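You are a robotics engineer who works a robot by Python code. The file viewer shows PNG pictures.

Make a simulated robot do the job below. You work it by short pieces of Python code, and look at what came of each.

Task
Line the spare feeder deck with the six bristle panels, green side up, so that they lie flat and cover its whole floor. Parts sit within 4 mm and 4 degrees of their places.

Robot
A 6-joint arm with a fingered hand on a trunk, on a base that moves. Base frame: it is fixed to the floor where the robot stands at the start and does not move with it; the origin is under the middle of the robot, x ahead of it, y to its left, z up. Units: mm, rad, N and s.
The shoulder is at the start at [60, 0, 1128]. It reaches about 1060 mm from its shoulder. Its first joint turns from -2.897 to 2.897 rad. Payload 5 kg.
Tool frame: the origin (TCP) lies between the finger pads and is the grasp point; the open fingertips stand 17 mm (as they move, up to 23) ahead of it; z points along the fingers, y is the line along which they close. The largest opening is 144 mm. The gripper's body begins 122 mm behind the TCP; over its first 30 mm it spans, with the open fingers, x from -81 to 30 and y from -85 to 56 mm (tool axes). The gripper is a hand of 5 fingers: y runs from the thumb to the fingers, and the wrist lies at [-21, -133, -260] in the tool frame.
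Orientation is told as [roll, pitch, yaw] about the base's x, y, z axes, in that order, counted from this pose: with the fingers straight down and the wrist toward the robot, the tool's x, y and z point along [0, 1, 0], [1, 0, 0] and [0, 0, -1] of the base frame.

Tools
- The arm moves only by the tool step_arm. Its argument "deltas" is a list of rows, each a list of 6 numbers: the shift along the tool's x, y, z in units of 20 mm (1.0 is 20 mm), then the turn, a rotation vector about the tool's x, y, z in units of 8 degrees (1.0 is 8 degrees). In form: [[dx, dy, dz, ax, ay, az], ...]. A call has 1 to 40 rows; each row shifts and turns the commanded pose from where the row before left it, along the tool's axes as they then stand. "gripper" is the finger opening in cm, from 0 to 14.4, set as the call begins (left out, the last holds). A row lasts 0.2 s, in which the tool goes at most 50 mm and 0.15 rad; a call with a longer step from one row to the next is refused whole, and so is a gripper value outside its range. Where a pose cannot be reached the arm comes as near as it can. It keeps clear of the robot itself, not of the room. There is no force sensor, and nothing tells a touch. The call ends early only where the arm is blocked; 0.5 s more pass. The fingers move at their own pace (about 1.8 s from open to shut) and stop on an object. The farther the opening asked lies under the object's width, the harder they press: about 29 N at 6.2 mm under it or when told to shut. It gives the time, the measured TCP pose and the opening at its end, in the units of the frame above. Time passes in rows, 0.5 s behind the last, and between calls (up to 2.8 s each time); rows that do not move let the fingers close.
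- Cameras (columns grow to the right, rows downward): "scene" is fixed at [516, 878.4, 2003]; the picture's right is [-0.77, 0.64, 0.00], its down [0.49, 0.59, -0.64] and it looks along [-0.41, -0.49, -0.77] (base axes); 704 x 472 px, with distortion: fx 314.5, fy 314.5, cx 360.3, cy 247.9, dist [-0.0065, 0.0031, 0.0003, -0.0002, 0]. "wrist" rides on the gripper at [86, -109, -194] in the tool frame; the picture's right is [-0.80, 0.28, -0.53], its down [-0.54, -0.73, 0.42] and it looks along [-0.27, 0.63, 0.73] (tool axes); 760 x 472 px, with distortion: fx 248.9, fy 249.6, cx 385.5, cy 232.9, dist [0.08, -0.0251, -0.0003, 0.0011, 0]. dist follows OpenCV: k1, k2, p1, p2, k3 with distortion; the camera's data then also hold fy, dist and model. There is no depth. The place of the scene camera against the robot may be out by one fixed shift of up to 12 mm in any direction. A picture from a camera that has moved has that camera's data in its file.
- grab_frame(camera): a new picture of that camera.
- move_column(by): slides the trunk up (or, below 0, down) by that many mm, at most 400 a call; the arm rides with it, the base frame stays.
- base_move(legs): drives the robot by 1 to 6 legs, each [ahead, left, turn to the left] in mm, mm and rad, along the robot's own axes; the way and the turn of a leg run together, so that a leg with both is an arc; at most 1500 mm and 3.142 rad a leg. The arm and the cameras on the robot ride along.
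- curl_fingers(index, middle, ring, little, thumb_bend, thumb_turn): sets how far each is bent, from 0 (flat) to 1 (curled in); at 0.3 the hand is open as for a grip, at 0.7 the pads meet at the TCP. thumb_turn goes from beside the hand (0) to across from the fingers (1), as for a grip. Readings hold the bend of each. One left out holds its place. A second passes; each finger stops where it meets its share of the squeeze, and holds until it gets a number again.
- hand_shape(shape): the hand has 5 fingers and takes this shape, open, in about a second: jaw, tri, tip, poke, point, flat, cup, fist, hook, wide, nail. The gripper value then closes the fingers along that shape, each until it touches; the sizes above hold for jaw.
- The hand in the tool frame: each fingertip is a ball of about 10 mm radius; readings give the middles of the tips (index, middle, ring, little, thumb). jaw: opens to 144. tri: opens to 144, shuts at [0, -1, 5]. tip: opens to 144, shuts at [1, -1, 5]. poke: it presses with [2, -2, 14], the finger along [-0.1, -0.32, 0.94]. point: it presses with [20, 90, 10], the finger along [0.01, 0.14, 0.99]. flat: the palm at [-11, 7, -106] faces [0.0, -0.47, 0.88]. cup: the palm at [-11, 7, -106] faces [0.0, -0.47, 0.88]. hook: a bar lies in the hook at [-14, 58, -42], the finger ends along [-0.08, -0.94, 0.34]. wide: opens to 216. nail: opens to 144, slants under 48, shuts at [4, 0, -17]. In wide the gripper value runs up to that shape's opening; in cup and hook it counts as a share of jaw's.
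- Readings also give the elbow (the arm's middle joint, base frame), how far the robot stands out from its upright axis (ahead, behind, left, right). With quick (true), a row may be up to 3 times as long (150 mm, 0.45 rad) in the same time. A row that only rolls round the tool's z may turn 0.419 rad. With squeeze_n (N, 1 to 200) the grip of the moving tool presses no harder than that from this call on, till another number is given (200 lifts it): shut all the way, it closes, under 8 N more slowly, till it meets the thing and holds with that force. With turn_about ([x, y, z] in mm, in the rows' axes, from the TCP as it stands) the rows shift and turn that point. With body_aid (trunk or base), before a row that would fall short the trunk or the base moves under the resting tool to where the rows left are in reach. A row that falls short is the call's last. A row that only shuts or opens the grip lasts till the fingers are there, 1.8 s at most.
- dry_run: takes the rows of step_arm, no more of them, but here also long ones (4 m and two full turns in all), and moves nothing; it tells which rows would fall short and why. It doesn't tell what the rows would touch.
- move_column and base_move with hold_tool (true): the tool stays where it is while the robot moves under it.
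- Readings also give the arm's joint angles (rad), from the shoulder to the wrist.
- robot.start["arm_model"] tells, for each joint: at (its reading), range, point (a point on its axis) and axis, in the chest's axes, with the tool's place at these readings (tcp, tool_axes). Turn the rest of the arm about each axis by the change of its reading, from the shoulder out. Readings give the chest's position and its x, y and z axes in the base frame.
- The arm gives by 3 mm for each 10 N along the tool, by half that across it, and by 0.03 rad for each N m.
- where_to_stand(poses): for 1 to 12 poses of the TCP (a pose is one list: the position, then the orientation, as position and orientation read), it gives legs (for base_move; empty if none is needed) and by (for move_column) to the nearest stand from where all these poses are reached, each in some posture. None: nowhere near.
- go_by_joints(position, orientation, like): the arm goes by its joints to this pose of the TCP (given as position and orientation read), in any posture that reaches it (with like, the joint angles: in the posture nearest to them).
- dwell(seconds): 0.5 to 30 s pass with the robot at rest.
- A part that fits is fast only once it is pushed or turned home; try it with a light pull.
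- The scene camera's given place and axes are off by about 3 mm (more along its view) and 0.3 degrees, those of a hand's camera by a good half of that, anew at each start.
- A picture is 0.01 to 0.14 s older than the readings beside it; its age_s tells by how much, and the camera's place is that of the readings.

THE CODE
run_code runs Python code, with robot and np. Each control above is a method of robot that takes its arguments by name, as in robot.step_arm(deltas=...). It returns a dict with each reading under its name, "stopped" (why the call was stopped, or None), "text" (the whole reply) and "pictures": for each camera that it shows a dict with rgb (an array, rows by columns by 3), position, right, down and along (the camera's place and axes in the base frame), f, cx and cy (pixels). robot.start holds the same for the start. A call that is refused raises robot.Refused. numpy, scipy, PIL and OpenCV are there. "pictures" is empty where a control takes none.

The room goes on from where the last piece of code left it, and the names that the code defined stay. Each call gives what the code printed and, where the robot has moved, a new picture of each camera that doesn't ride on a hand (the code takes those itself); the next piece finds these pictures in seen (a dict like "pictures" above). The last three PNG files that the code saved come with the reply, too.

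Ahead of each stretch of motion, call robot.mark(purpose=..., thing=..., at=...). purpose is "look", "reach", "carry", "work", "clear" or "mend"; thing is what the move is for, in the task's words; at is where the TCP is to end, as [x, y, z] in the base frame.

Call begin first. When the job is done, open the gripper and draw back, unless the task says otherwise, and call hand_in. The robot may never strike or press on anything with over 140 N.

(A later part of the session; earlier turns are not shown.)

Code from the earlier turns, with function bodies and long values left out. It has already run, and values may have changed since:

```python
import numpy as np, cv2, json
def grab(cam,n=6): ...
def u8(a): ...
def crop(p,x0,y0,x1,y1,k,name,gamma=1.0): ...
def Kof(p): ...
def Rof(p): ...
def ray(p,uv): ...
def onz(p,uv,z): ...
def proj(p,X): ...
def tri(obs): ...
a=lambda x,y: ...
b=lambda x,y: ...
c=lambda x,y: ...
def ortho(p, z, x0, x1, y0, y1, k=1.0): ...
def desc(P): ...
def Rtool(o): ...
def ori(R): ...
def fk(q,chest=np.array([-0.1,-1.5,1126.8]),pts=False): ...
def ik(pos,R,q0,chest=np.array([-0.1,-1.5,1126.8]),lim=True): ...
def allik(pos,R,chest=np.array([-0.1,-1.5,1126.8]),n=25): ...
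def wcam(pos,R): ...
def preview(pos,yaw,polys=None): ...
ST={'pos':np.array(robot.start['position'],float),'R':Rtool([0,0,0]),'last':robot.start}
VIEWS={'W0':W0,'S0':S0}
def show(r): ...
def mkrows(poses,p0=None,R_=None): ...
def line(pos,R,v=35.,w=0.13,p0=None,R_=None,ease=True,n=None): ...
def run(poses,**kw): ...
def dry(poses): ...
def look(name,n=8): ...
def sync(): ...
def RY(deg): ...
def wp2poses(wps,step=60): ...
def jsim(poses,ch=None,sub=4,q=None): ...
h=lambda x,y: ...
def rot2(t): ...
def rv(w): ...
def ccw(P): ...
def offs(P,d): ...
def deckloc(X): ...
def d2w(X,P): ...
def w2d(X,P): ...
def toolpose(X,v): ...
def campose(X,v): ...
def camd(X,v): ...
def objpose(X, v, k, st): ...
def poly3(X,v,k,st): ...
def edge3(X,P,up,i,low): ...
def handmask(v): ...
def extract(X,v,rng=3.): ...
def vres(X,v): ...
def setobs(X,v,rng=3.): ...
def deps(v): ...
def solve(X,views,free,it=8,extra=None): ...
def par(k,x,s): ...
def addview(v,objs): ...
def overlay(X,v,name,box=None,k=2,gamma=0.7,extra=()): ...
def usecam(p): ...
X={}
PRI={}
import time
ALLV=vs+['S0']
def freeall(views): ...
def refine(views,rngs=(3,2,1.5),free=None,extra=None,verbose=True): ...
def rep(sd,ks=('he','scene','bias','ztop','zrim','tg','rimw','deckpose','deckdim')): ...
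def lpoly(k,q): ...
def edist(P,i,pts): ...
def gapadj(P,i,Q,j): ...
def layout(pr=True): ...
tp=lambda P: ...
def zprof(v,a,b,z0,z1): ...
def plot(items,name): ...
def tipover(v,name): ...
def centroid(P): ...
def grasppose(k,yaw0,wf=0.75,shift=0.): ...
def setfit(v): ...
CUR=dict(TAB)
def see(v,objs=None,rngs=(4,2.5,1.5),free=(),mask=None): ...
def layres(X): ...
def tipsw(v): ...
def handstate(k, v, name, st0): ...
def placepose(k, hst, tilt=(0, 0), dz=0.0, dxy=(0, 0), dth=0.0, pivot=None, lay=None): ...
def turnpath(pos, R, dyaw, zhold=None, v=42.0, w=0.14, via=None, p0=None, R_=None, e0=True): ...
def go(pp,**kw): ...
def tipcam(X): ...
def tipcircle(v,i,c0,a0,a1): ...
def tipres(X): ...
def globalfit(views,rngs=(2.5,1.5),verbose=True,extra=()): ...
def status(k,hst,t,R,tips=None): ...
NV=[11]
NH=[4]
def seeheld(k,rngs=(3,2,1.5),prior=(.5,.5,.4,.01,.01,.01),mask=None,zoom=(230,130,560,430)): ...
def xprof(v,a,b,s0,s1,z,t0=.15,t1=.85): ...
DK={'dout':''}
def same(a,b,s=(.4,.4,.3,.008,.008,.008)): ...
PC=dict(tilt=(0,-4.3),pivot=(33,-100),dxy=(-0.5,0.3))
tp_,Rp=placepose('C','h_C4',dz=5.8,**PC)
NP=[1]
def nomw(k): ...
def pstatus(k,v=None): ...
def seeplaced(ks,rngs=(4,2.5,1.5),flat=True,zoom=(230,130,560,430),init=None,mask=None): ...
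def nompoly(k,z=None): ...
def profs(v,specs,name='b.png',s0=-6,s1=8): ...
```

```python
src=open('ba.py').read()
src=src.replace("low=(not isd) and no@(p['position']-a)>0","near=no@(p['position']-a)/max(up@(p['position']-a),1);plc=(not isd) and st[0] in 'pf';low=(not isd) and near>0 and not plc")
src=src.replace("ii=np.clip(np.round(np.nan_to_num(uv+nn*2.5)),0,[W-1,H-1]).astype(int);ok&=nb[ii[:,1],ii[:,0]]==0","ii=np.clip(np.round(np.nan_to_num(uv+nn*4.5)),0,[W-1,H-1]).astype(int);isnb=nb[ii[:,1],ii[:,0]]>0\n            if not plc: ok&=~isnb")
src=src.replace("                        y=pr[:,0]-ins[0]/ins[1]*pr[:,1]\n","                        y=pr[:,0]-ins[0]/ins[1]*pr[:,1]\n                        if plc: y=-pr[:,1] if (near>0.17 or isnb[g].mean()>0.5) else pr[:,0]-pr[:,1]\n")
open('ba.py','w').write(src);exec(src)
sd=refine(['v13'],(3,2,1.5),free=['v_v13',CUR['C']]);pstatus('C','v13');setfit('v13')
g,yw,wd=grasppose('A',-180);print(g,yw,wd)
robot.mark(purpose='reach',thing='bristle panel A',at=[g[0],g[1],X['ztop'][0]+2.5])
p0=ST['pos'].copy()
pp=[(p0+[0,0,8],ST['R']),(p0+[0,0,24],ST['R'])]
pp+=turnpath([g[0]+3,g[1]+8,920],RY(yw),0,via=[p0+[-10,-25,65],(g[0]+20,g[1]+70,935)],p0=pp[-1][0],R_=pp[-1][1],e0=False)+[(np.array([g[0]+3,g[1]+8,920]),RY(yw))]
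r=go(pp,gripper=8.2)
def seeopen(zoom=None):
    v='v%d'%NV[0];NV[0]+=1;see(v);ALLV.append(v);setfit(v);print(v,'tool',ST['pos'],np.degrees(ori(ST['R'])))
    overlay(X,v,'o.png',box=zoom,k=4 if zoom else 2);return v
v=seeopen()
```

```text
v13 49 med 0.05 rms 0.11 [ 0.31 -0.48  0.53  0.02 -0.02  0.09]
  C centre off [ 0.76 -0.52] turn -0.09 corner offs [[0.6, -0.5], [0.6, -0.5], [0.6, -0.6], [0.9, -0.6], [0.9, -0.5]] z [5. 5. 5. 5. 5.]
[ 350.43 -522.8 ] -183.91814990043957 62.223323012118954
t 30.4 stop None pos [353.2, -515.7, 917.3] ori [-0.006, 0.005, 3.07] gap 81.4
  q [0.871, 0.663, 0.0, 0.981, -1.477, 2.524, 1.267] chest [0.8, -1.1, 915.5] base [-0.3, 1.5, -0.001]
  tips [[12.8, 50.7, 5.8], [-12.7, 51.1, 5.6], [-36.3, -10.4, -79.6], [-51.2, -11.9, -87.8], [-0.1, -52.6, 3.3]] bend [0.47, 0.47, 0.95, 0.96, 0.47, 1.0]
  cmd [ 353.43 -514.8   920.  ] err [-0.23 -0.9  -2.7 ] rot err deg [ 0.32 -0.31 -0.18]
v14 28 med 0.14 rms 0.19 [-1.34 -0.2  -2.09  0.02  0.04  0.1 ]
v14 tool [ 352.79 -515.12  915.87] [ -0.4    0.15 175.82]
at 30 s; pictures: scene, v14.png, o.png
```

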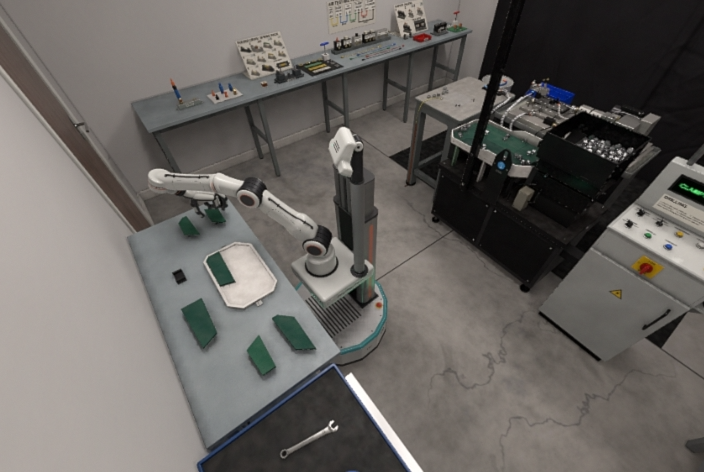

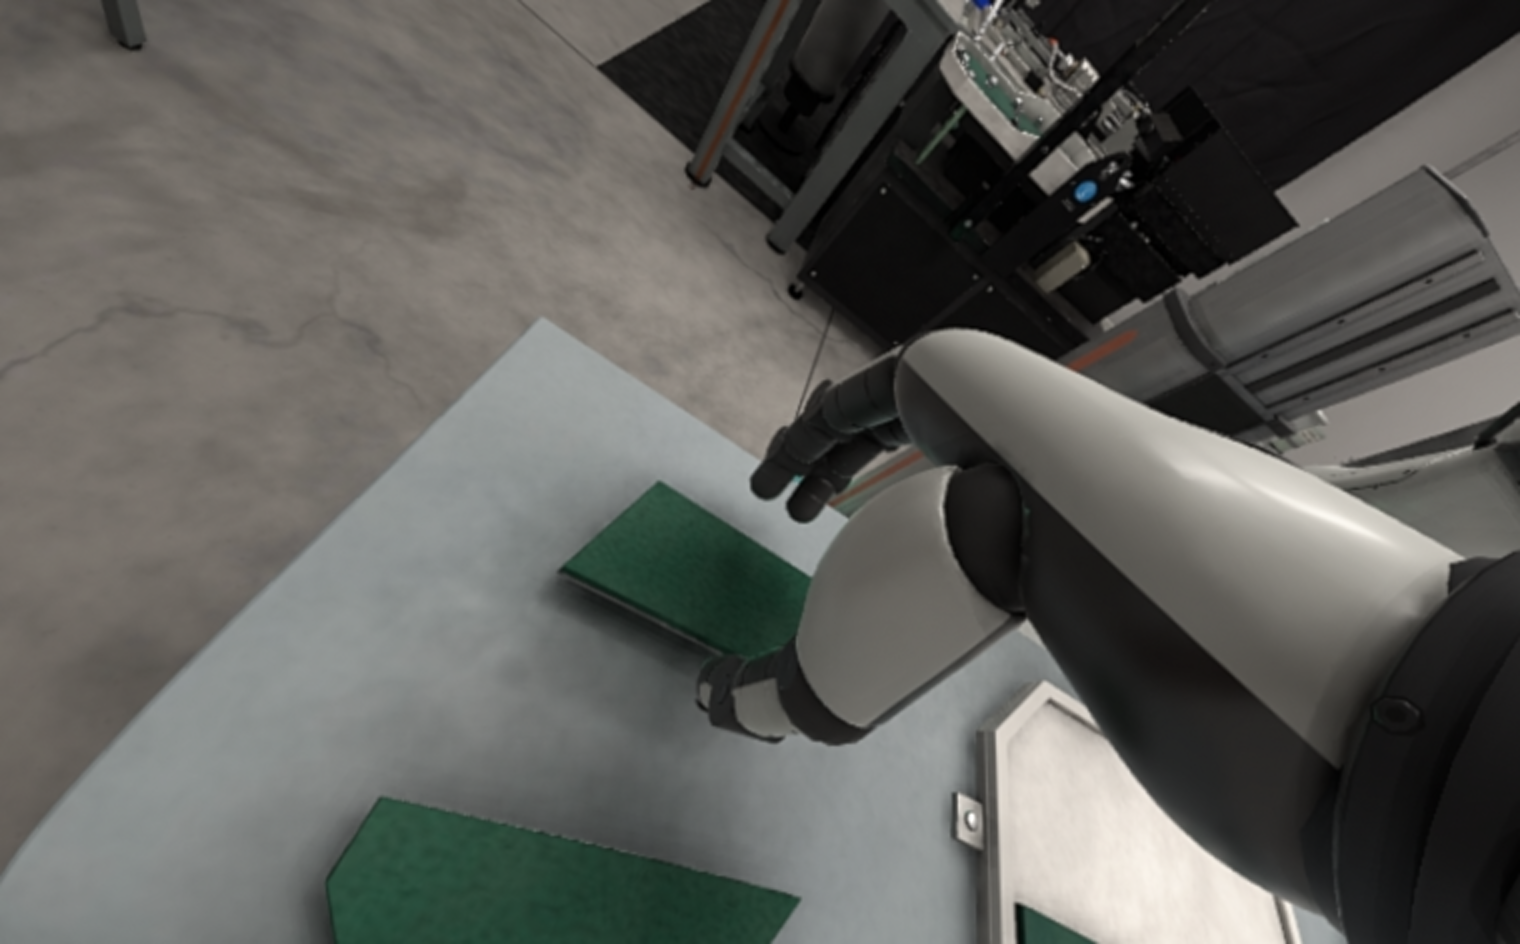

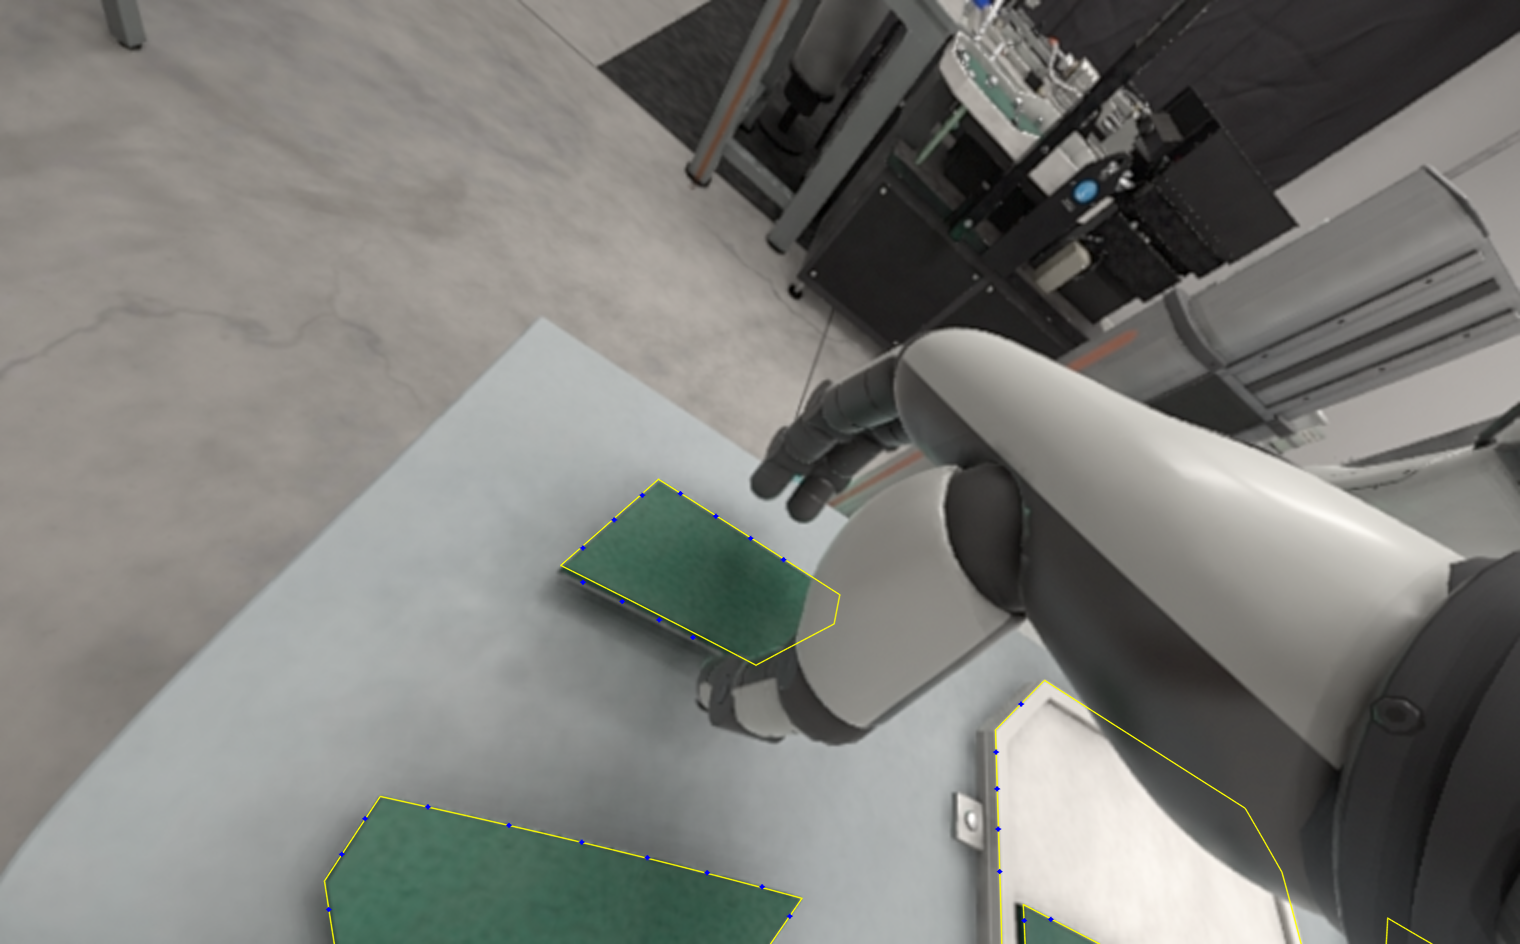

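```python
GV=['W0','v1','v2','v3','v4','S0','v6','v7','v10','v13','v14']
def gfit():
    z=X['zpl'].copy();sd=globalfit(GV,(1.5,),verbose=False,extra=[(lambda X:(X['zpl']-X['zrim']-5)/0.5,{'zpl','zrim'},False)]);return sd
PRI['zpl']=(X['zpl'].copy(),np.array([10.]))
t0=time.time();sd=gfit();print(time.time()-t0)
def descend(k,yaw0,dz,v,**kw):
    setfit(v);g,yw,wd=grasppose(k,yaw0,**kw);zg=X['ztop'][0]+dz;print('grasp',g,zg,yw,wd)
    pp=line([g[0],g[1],zg+20],RY(yw),n=1);pp+=[(np.array([g[0],g[1],zg+d]),RY(yw)) for d in(5,0,0)]
    r=go(pp);v=seeopen(zoom=(230,160,500,410));print('  off target',ST['pos']-[g[0],g[1],zg],'tips z under top',X['ztop'][0]-tipsw(v)[:,2]);return np.r_[g,zg],RY(yw),v
gA,RA,v=descend('A',-180,2.5,'v14')
```

```text
he [ 2.0191 -3.5904 -2.1859  0.0008 -0.0027  0.0003] +- [0.3879 0.4661 0.674  0.001  0.0008 0.0014]
bias [ 0.   -0.1   0.26  0.01] +- [0.15 0.08 0.05 0.08]
tg [7.34] +- [0.16]
ztop [881.96] +- [0.75]
zrim [867.13] +- [0.74]
zpl [871.91] +- [0.8]
rimw [12.] +- [0.01]
deckpose [ 414.1796 -112.916    -0.0477] +- [0.4306 0.4324 0.0015]
deckdim [ 99.97 169.92  49.82  20.15  41.88  30.13] +- [0.2  0.3  0.18 0.18 0.21 0.19]
gaps [0.79 1.17] +- [0.41 0.42]
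lay rms 0.020691600058380624
6.559091806411743
grasp [ 350.62 -522.51] 884.4589403875183 -183.92686729773234 62.089286692985596
t 31.4 stop None pos [349.3, -523.4, 884.8] ori [0.002, 0.003, 3.076] gap 81.4
  q [0.876, 0.67, 0.0, 1.051, -1.365, 2.372, 1.405] chest [0.8, -1.2, 915.5] base [-0.3, 1.5, -0.001]
  tips [[12.8, 50.7, 5.8], [-12.7, 51.1, 5.6], [-36.3, -10.4, -79.6], [-51.2, -11.9, -87.8], [-0.1, -52.6, 3.3]] bend [0.47, 0.47, 0.95, 0.96, 0.47, 1.0]
  cmd [ 350.62 -522.51  884.46] err [-1.32 -0.89  0.34] rot err deg [-0.13 -0.16  0.17]
v15 22 med 0.05 rms 0.06 [ 0.39  0.01  0.04 -0.03 -0.   -0.07]
v15 tool [ 350.44 -521.94  884.71] [  0.13   0.12 176.32]
  off target [-0.19  0.57  0.26] tips z under top [3.12 2.98 0.43]
at 31 s; pictures: scene, v15.png, o.png
```

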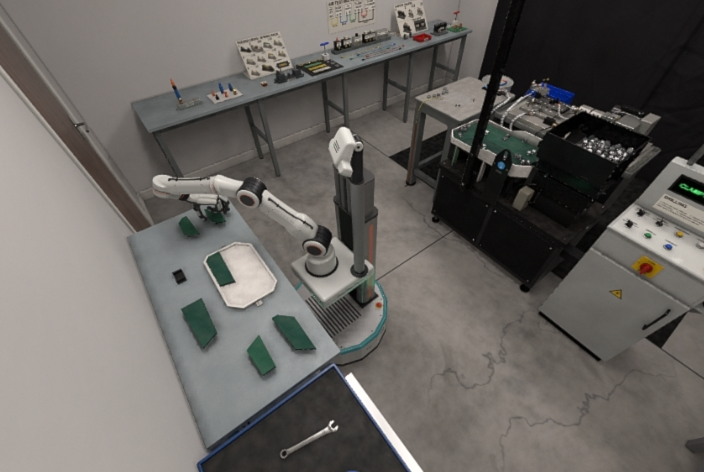

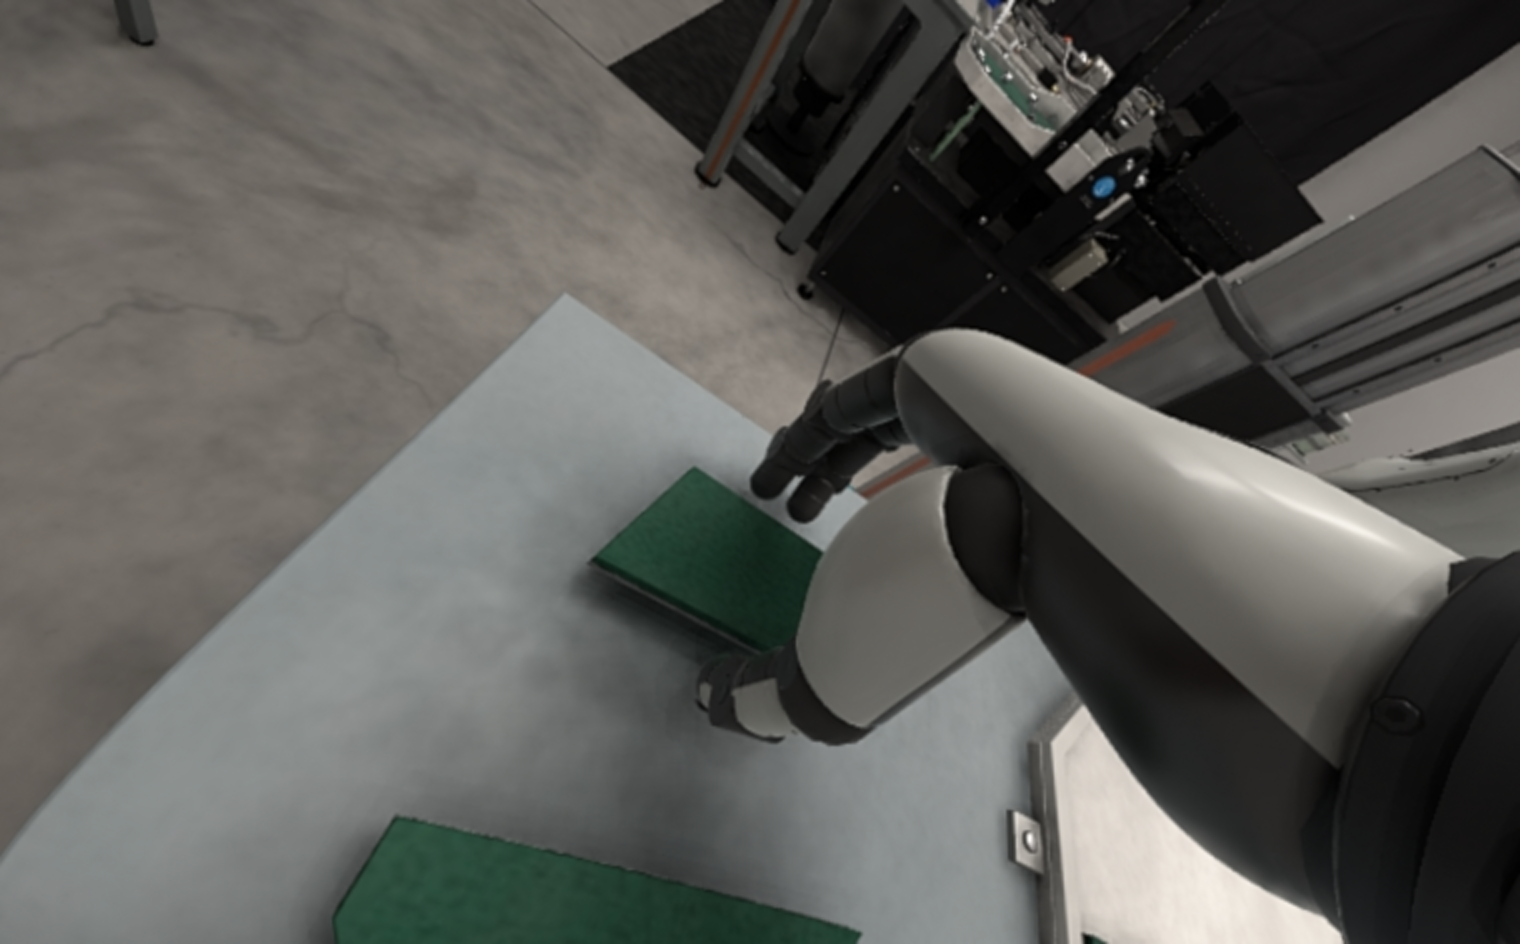

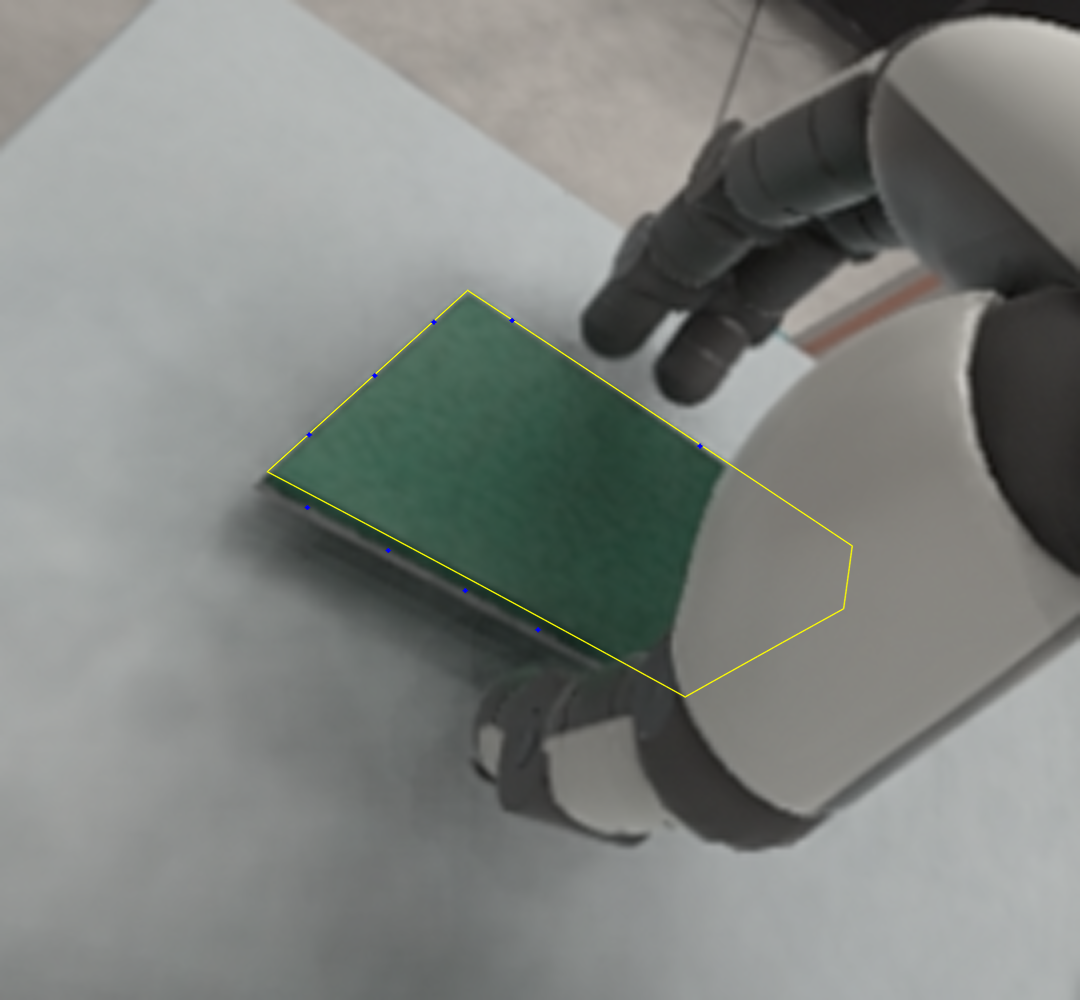

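```python
def closeon(k,g,R,sq=12):
    r=run([(np.array(g),ST['R'])]*6,gripper=0,squeeze_n=sq)
    v='v%d'%NV[0];NV[0]+=1;p=look(v);usecam(p);addview(v,{**DK,**CUR});refine([v],(3,1.5),free=['v_'+v],verbose=False)
    new='h_%s%d'%(k,NH[0]);NH[0]+=1;handstate(k,v,new,CUR[k]);old=CUR[k];p['objs'][k]=new;CUR[k]=new
    PRI[new]=(X[new].copy(),np.array([3,3,.4,.008,.008,.05]))
    refine([v],(4,2.5,1.5),free=['v_'+v,new]);ALLV.append(v);setfit(v)
    print(v,new,X[new][:3],np.degrees(X[new][3:]),'moved',(poly3(X,v,k,new)[0]-poly3(X,v,k,old)[0]).round(1).tolist())
    return v
v=closeon('A',gA-[0,0,0.4],RA)
PA_=dict(tilt=(0,-5.0),pivot=(37,100),dxy=(-0.5,-0.2))
tp_,Rp=placepose('A',CUR['A'],dz=3,**PA_)
robot.mark(purpose='carry',thing='bristle panel A',at=[float(x) for x in tp_])
p0=ST['pos'].copy()
r=run([(p0+[0,0,d],ST['R']) for d in(5,16)]+[(p0+[3,8,32],ST['R'])])
v=seeheld('A',prior=(1,1,1,.03,.03,.03),zoom=(230,160,500,410))
```

```text
t 33.8 stop None pos [349.0, -522.9, 885.3] ori [0.002, 0.003, 3.076] gap 55.6
  q [0.878, 0.67, 0.0, 1.047, -1.365, 2.372, 1.403] chest [0.8, -1.1, 915.5] base [-0.3, 1.5, -0.001]
  tips [[12.4, 37.6, 5.5], [-12.3, 36.9, 5.3], [-34.4, -7.6, -91.1], [-51.6, -8.0, -98.7], [0.7, -41.1, 3.6]] bend [0.55, 0.55, 1.0, 1.0, 0.55, 1.0]
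  cmd [ 350.62 -522.51  884.06] err [-1.62 -0.39  1.24] rot err deg [ 0.01 -0.05 -0.07]
v16 20 med 0.03 rms 0.09 [ 0.67  0.93  0.4   0.02 -0.01 -0.08]
v16 h_A6 [-12.32  -3.73   3.8 ] [-0.18  0.09 -0.32] moved [[0.4, -0.2, -0.9], [0.2, -0.4, -0.7], [0.2, -0.5, -0.6], [0.9, -0.6, -0.9], [1.1, -0.2, -1.1]]
t 34.9 stop None pos [352.6, -515.7, 916.9] ori [0.004, 0.005, 3.076] gap 55.6
  q [0.866, 0.649, 0.0, 1.004, -1.457, 2.491, 1.295] chest [0.8, -1.1, 915.4] base [-0.3, 1.5, -0.001]
  tips [[12.4, 37.6, 5.5], [-12.3, 36.9, 5.3], [-34.9, -6.2, -93.2], [-52.7, -6.8, -100.1], [0.2, -42.2, 3.9]] bend [0.55, 0.55, 1.0, 1.0, 0.55, 1.0]
  cmd [ 352.92 -514.93  916.93] err [-0.32 -0.77 -0.03] rot err deg [-0.08 -0.2  -0.1 ]
v17 24 med 0.05 rms 0.07 [ 0.02  1.08 -0.44  0.03  0.03 -0.02]
v17 h_A7 [-12.32  -3.79   3.66] [-0.79 -0.27 -0.43]
  tool [ 353.07 -514.57  916.64] [  0.18   0.22 176.33]
  bottom corners (deck xy | off nominal | over floor)
[[  -9.78 -368.86 -109.   -496.51   40.91]
 [ -51.56 -327.65 -109.29 -496.8    41.72]
 [ -70.14 -327.78 -109.28 -496.93   41.94]
 [ -72.69 -456.61 -108.39 -496.95   40.92]
 [  -9.09 -475.58 -108.26 -496.5    40.03]]
  tips deck xy, bottom over floor [[-79.7, -415.9, 41.6], [-78.6, -391.2, 41.7], [0.3, -405.0, 42.0]]
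at 35 s; pictures: scene, v16.png, v17.png, o.png
```

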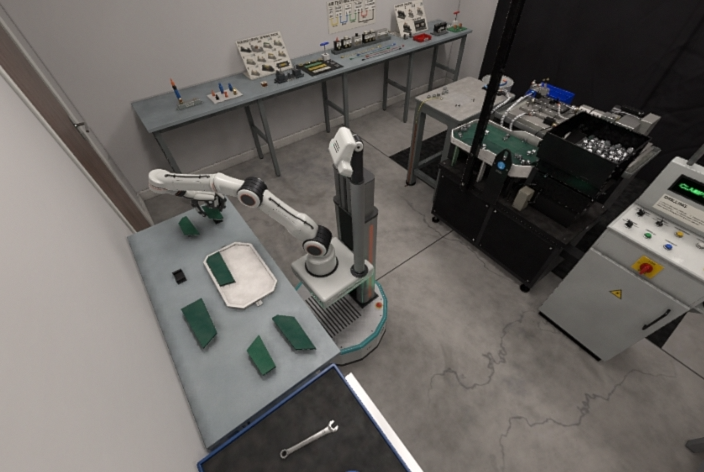

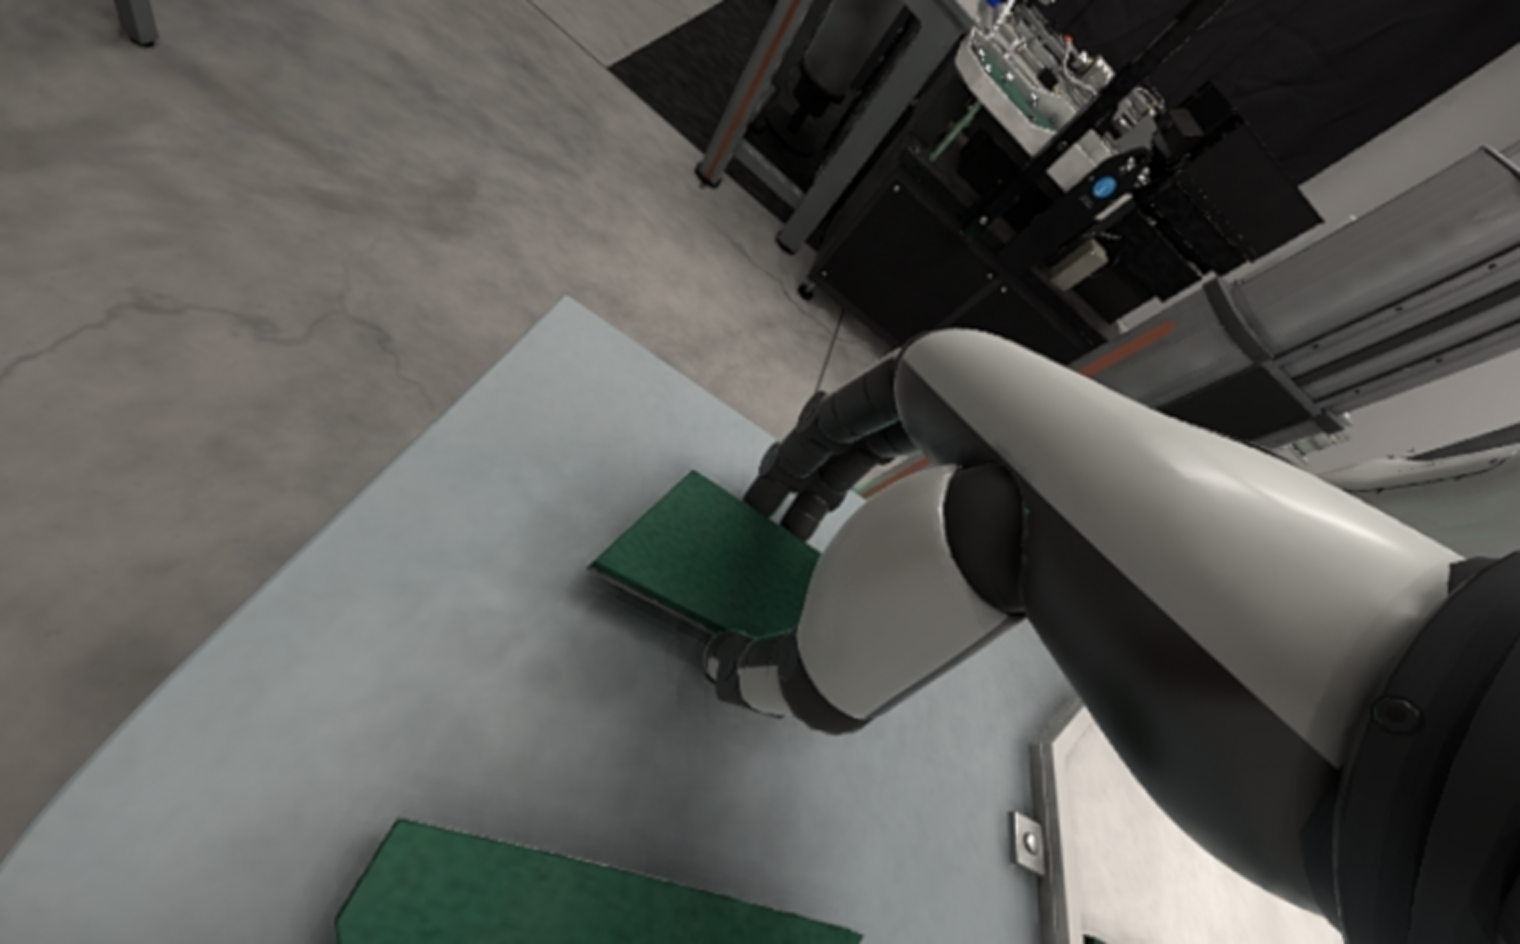

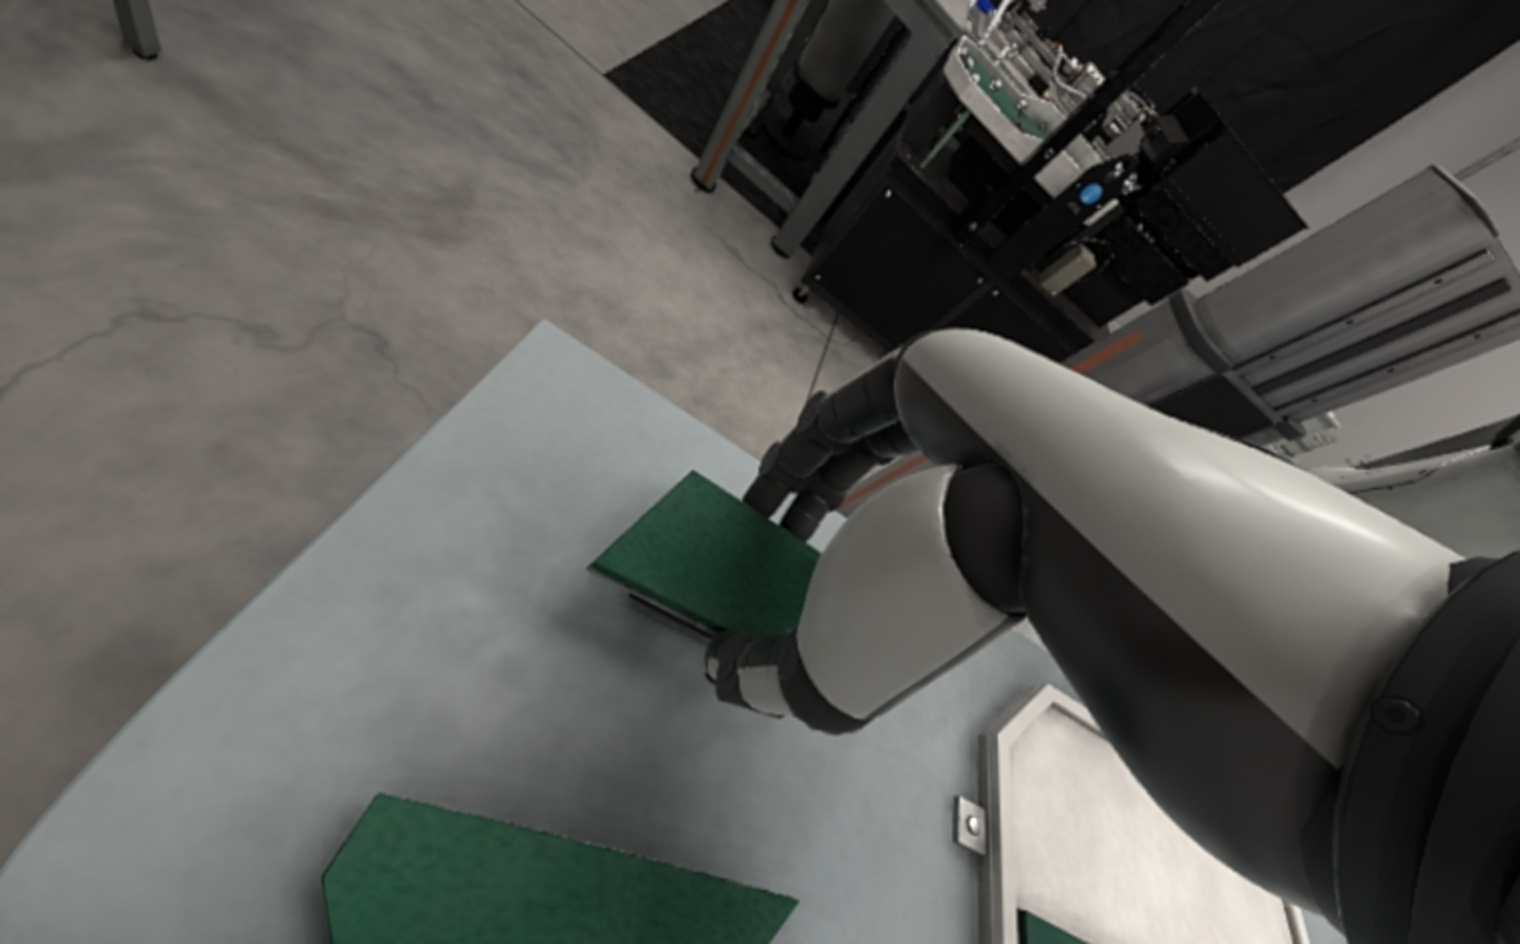

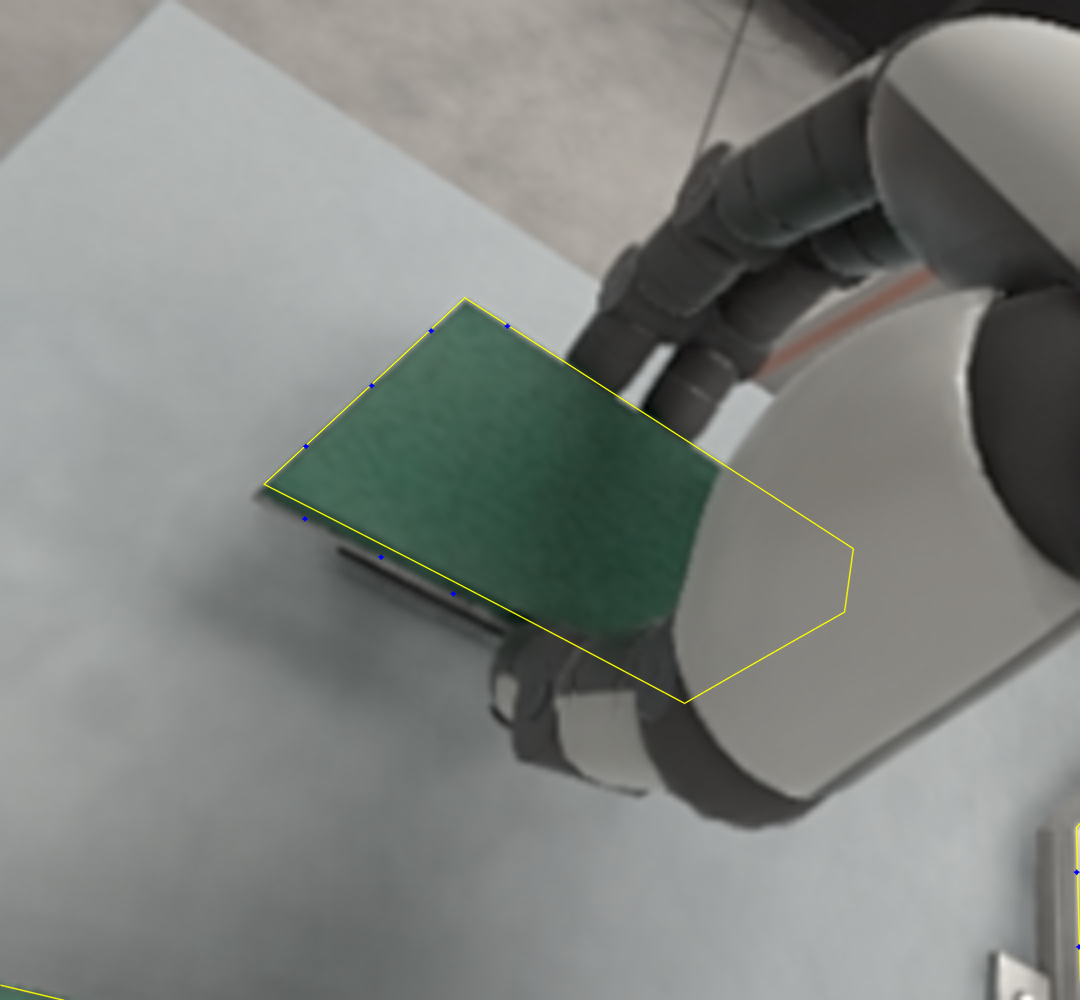

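```python
PA_=dict(tilt=(0,-5.0),pivot=(37,100),dxy=(-0.5,0.1))
tp_,Rp=placepose('A',CUR['A'],dz=16,**PA_)
pp=turnpath(tp_,Rp,0,via=[(380,-400,930),(tp_[0],tp_[1]-60,925)],v=45)+[(tp_,Rp)]
r=go(pp)
v=seeheld('A',rngs=(4,2.5,1.5),zoom=(130,100,500,410))
```

```text
t 38.3 stop None pos [484.5, -22.5, 893.4] ori [0.014, 0.095, 3.069] gap 56.6
  q [0.01, 0.26, 0.0, 1.602, -0.822, 2.306, 2.365] chest [1.7, -0.6, 914.4] base [-0.3, 1.5, -0.001]
  tips [[12.9, 37.5, 5.3], [-12.3, 36.9, 5.3], [-34.9, -6.2, -93.2], [-52.7, -6.8, -100.1], [-1.3, -41.4, 5.3]] bend [0.55, 0.55, 1.0, 1.0, 0.55, 1.0]
  cmd [483.25 -23.26 894.17] err [ 1.25  0.76 -0.77] rot err deg [-0.25  0.46 -0.11]
v18 61 med 0.10 rms 0.19 [ 0.6   0.01  0.23 -0.01  0.01 -0.09]
v18 h_A8 [-12.5   -3.89   3.59] [-1.02 -0.23 -0.73]
  tool [485.35 -21.26 893.56] [  0.85   5.51 175.76]
  bottom corners (deck xy | off nominal | over floor)
[[100.46 129.97   1.24   2.33  20.32]
 [ 59.02 171.38   1.29   2.24  16.88]
 [ 40.49 171.35   1.35   2.2   15.46]
 [ 37.28  42.53   1.58   2.19  16.03]
 [100.6   23.25   1.42   2.33  21.01]]
  tips deck xy, bottom over floor [[29.5, 82.9, 15.5], [30.8, 108.1, 15.1], [108.4, 95.1, 21.3]]
at 38 s; pictures: scene, v18.png, o.png
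```

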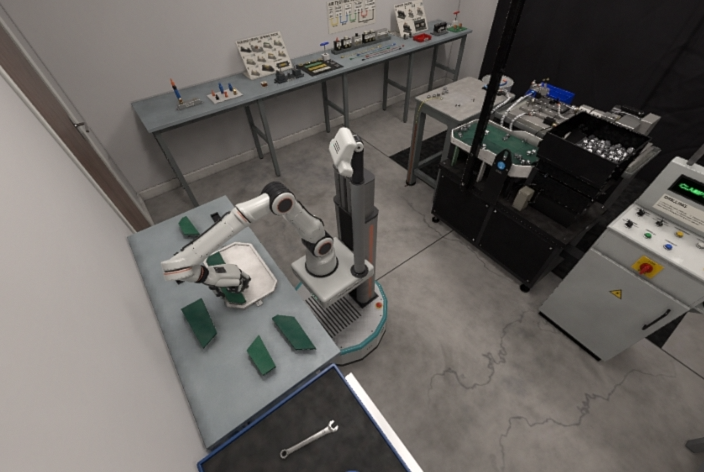

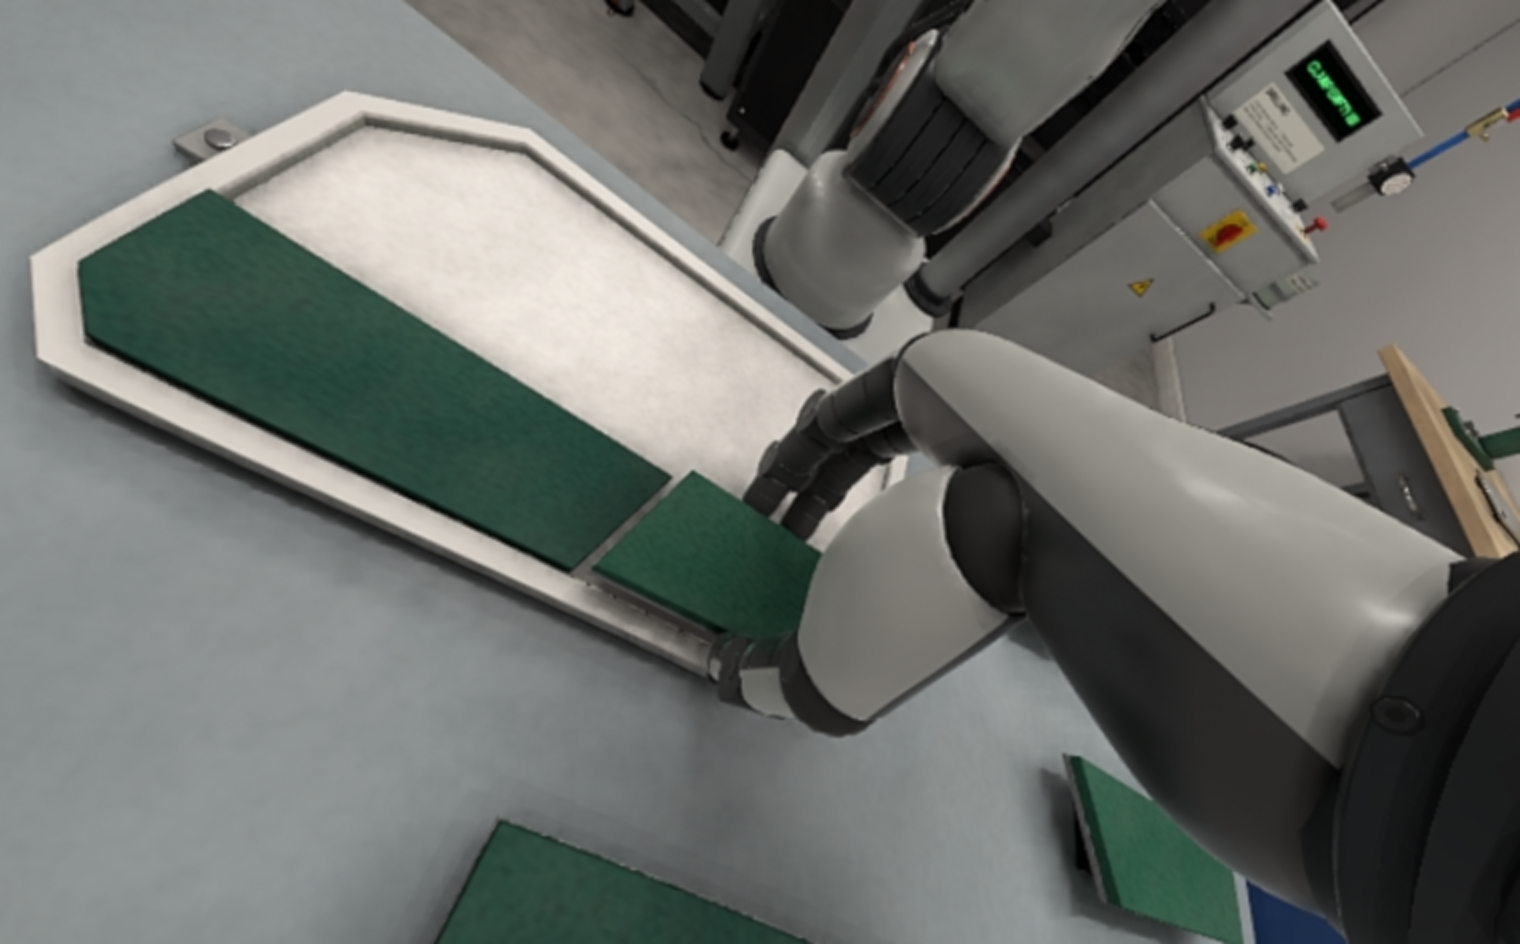

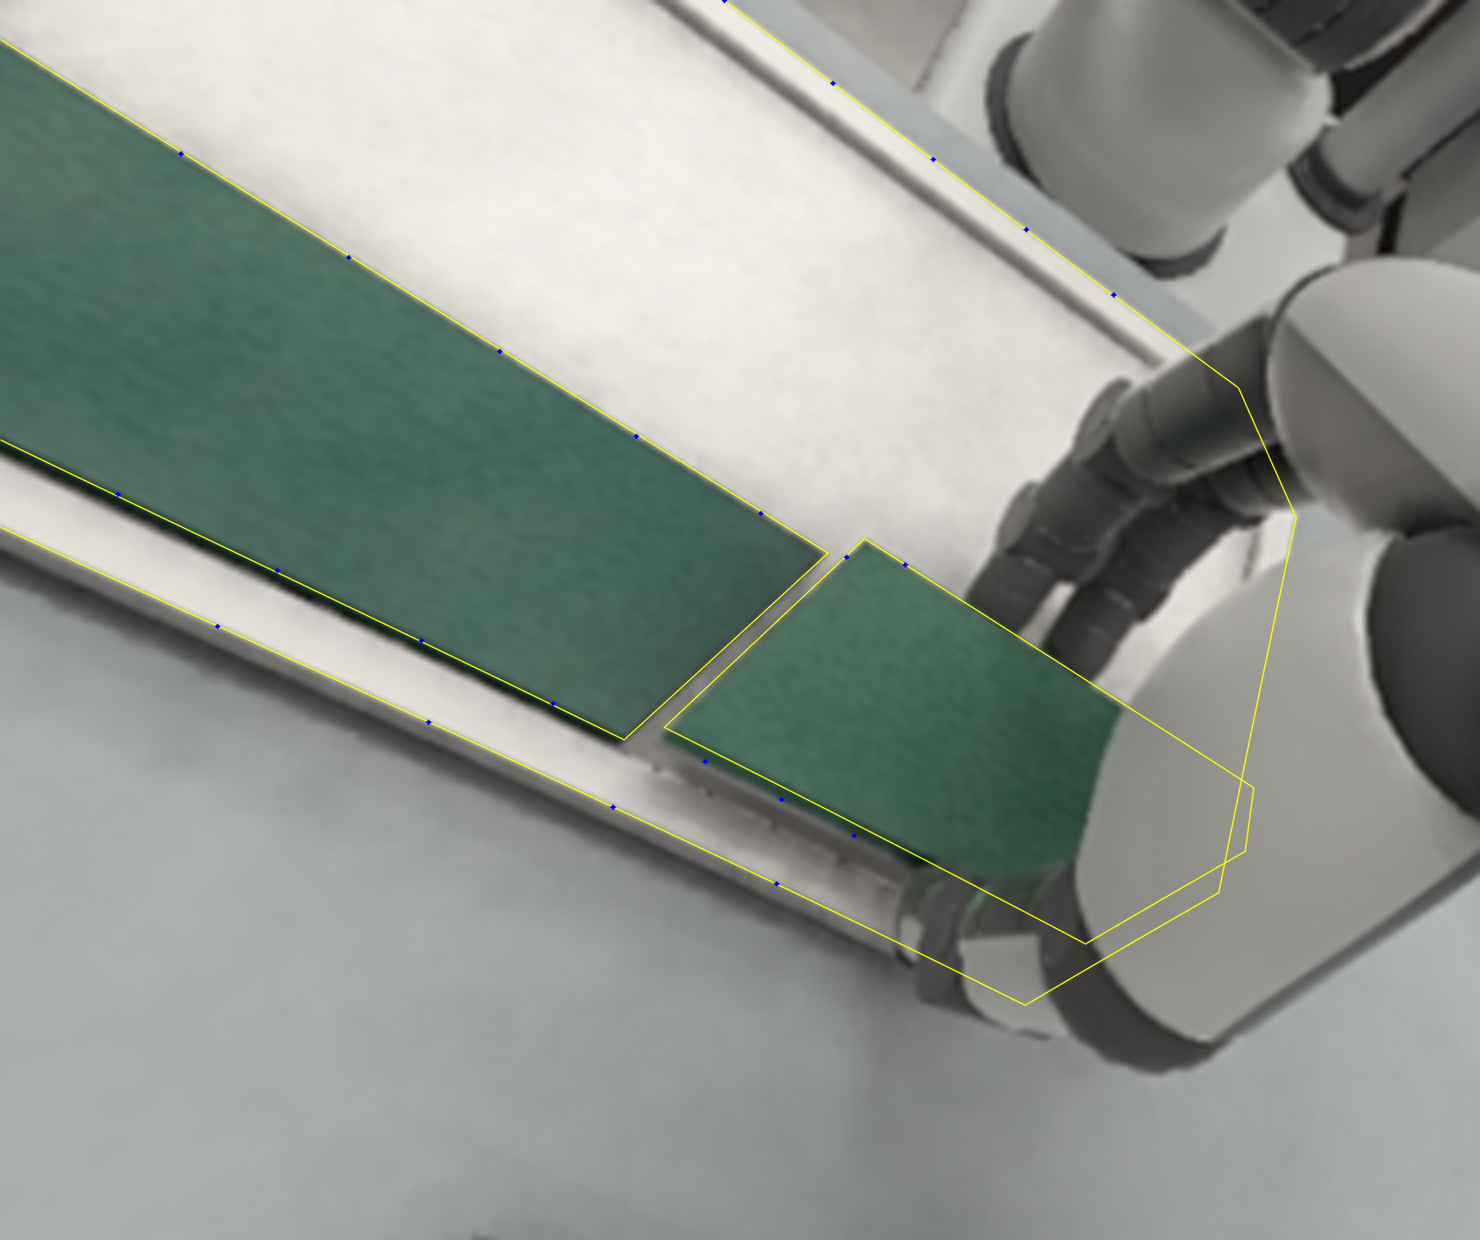

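```python
GV+=['v15','v18'];PRI['h_A8']=(X['h_A8'].copy(),np.array([3,3,.7,.01,.01,.03]));sd=gfit();pstatus('C','v18');setfit('v18');status('A',CUR['A'],ST['pos'],ST['R'])
t1,R1=placepose('A',CUR['A'],dz=14,**PA_);t2,R2=placepose('A',CUR['A'],dz=8.5,**PA_)
r=run([(t1,R1),(t2,R2),(t2,R2)])
v=seeheld('A',prior=(.3,.3,.2,.004,.004,.006),zoom=(230,160,500,410))
```

```text
he [ 2.0027 -3.6467 -2.1915  0.0008 -0.0026  0.0003] +- [0.346  0.4027 0.6117 0.0009 0.0007 0.0013]
bias [ 0.   -0.1   0.26  0.01] +- [0.15 0.08 0.05 0.08]
tg [7.34] +- [0.15]
ztop [881.9] +- [0.67]
zrim [867.11] +- [0.67]
zpl [871.53] +- [0.7]
rimw [12.] +- [0.01]
deckpose [ 414.0472 -112.9266   -0.0475] +- [0.369  0.3799 0.0013]
deckdim [ 99.97 169.93  49.83  20.1   41.87  30.14] +- [0.18 0.27 0.16 0.15 0.21 0.19]
gaps [0.76 1.2 ] +- [0.38 0.4 ]
lay rms 0.026809857530833807
  C centre off [ 0.55 -0.46] turn -0.11 corner offs [[0.4, -0.4], [0.4, -0.5], [0.4, -0.5], [0.7, -0.5], [0.8, -0.4]] z [4.4 4.4 4.4 4.4 4.4]
  bottom corners (deck xy | off nominal | over floor)
[[100.16 130.35   0.92   2.67  20.69]
 [ 58.54 171.59   0.79   2.39  17.27]
 [ 40.05 171.47   0.84   2.27  15.89]
 [ 37.33  42.6    1.62   2.26  16.66]
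 [100.8   23.6    1.56   2.67  21.54]]
  tips deck xy, bottom over floor [[29.5, 83.0, 15.8], [30.8, 108.2, 15.5], [108.4, 95.1, 21.7]]
t 39.6 stop None pos [482.0, -24.8, 885.1] ori [0.001, 0.116, 3.066] gap 55.9
  q [0.024, 0.237, 0.0, 1.646, -0.773, 2.239, 2.391] chest [1.7, -0.6, 914.5] base [-0.3, 1.5, -0.001]
  tips [[13.1, 37.1, 6.5], [-12.3, 36.9, 5.3], [-34.9, -6.2, -93.2], [-52.7, -6.8, -100.1], [-0.1, -41.2, 4.1]] bend [0.55, 0.55, 1.0, 1.0, 0.55, 1.0]
  cmd [483.01 -23.55 886.05] err [-1.01 -1.25 -0.95] rot err deg [ 0.27 -0.44  0.33]
v19 60 med 0.09 rms 0.22 [-0.57 -0.91  0.68 -0.09  0.11  0.01]
v19 h_A9 [-12.72  -3.78   3.46] [-1.14 -0.14 -0.84]
  tool [481.34 -24.48 885.67] [  0.     6.55 175.66]
  bottom corners (deck xy | off nominal | over floor)
[[ 96.75 126.98  -2.49  -0.69  13.95]
 [ 55.29 168.38  -2.46  -0.82  10.34]
 [ 36.83 168.32  -2.38  -0.87   8.61]
 [ 33.8   39.47  -1.91  -0.88   7.53]
 [ 97.12  20.23  -2.12  -0.69  13.33]]
  tips deck xy, bottom over floor [[26.5, 79.5, 6.0], [27.3, 104.9, 7.2], [104.4, 90.5, 15.8]]
at 40 s; pictures: scene, v19.png, o.png
```

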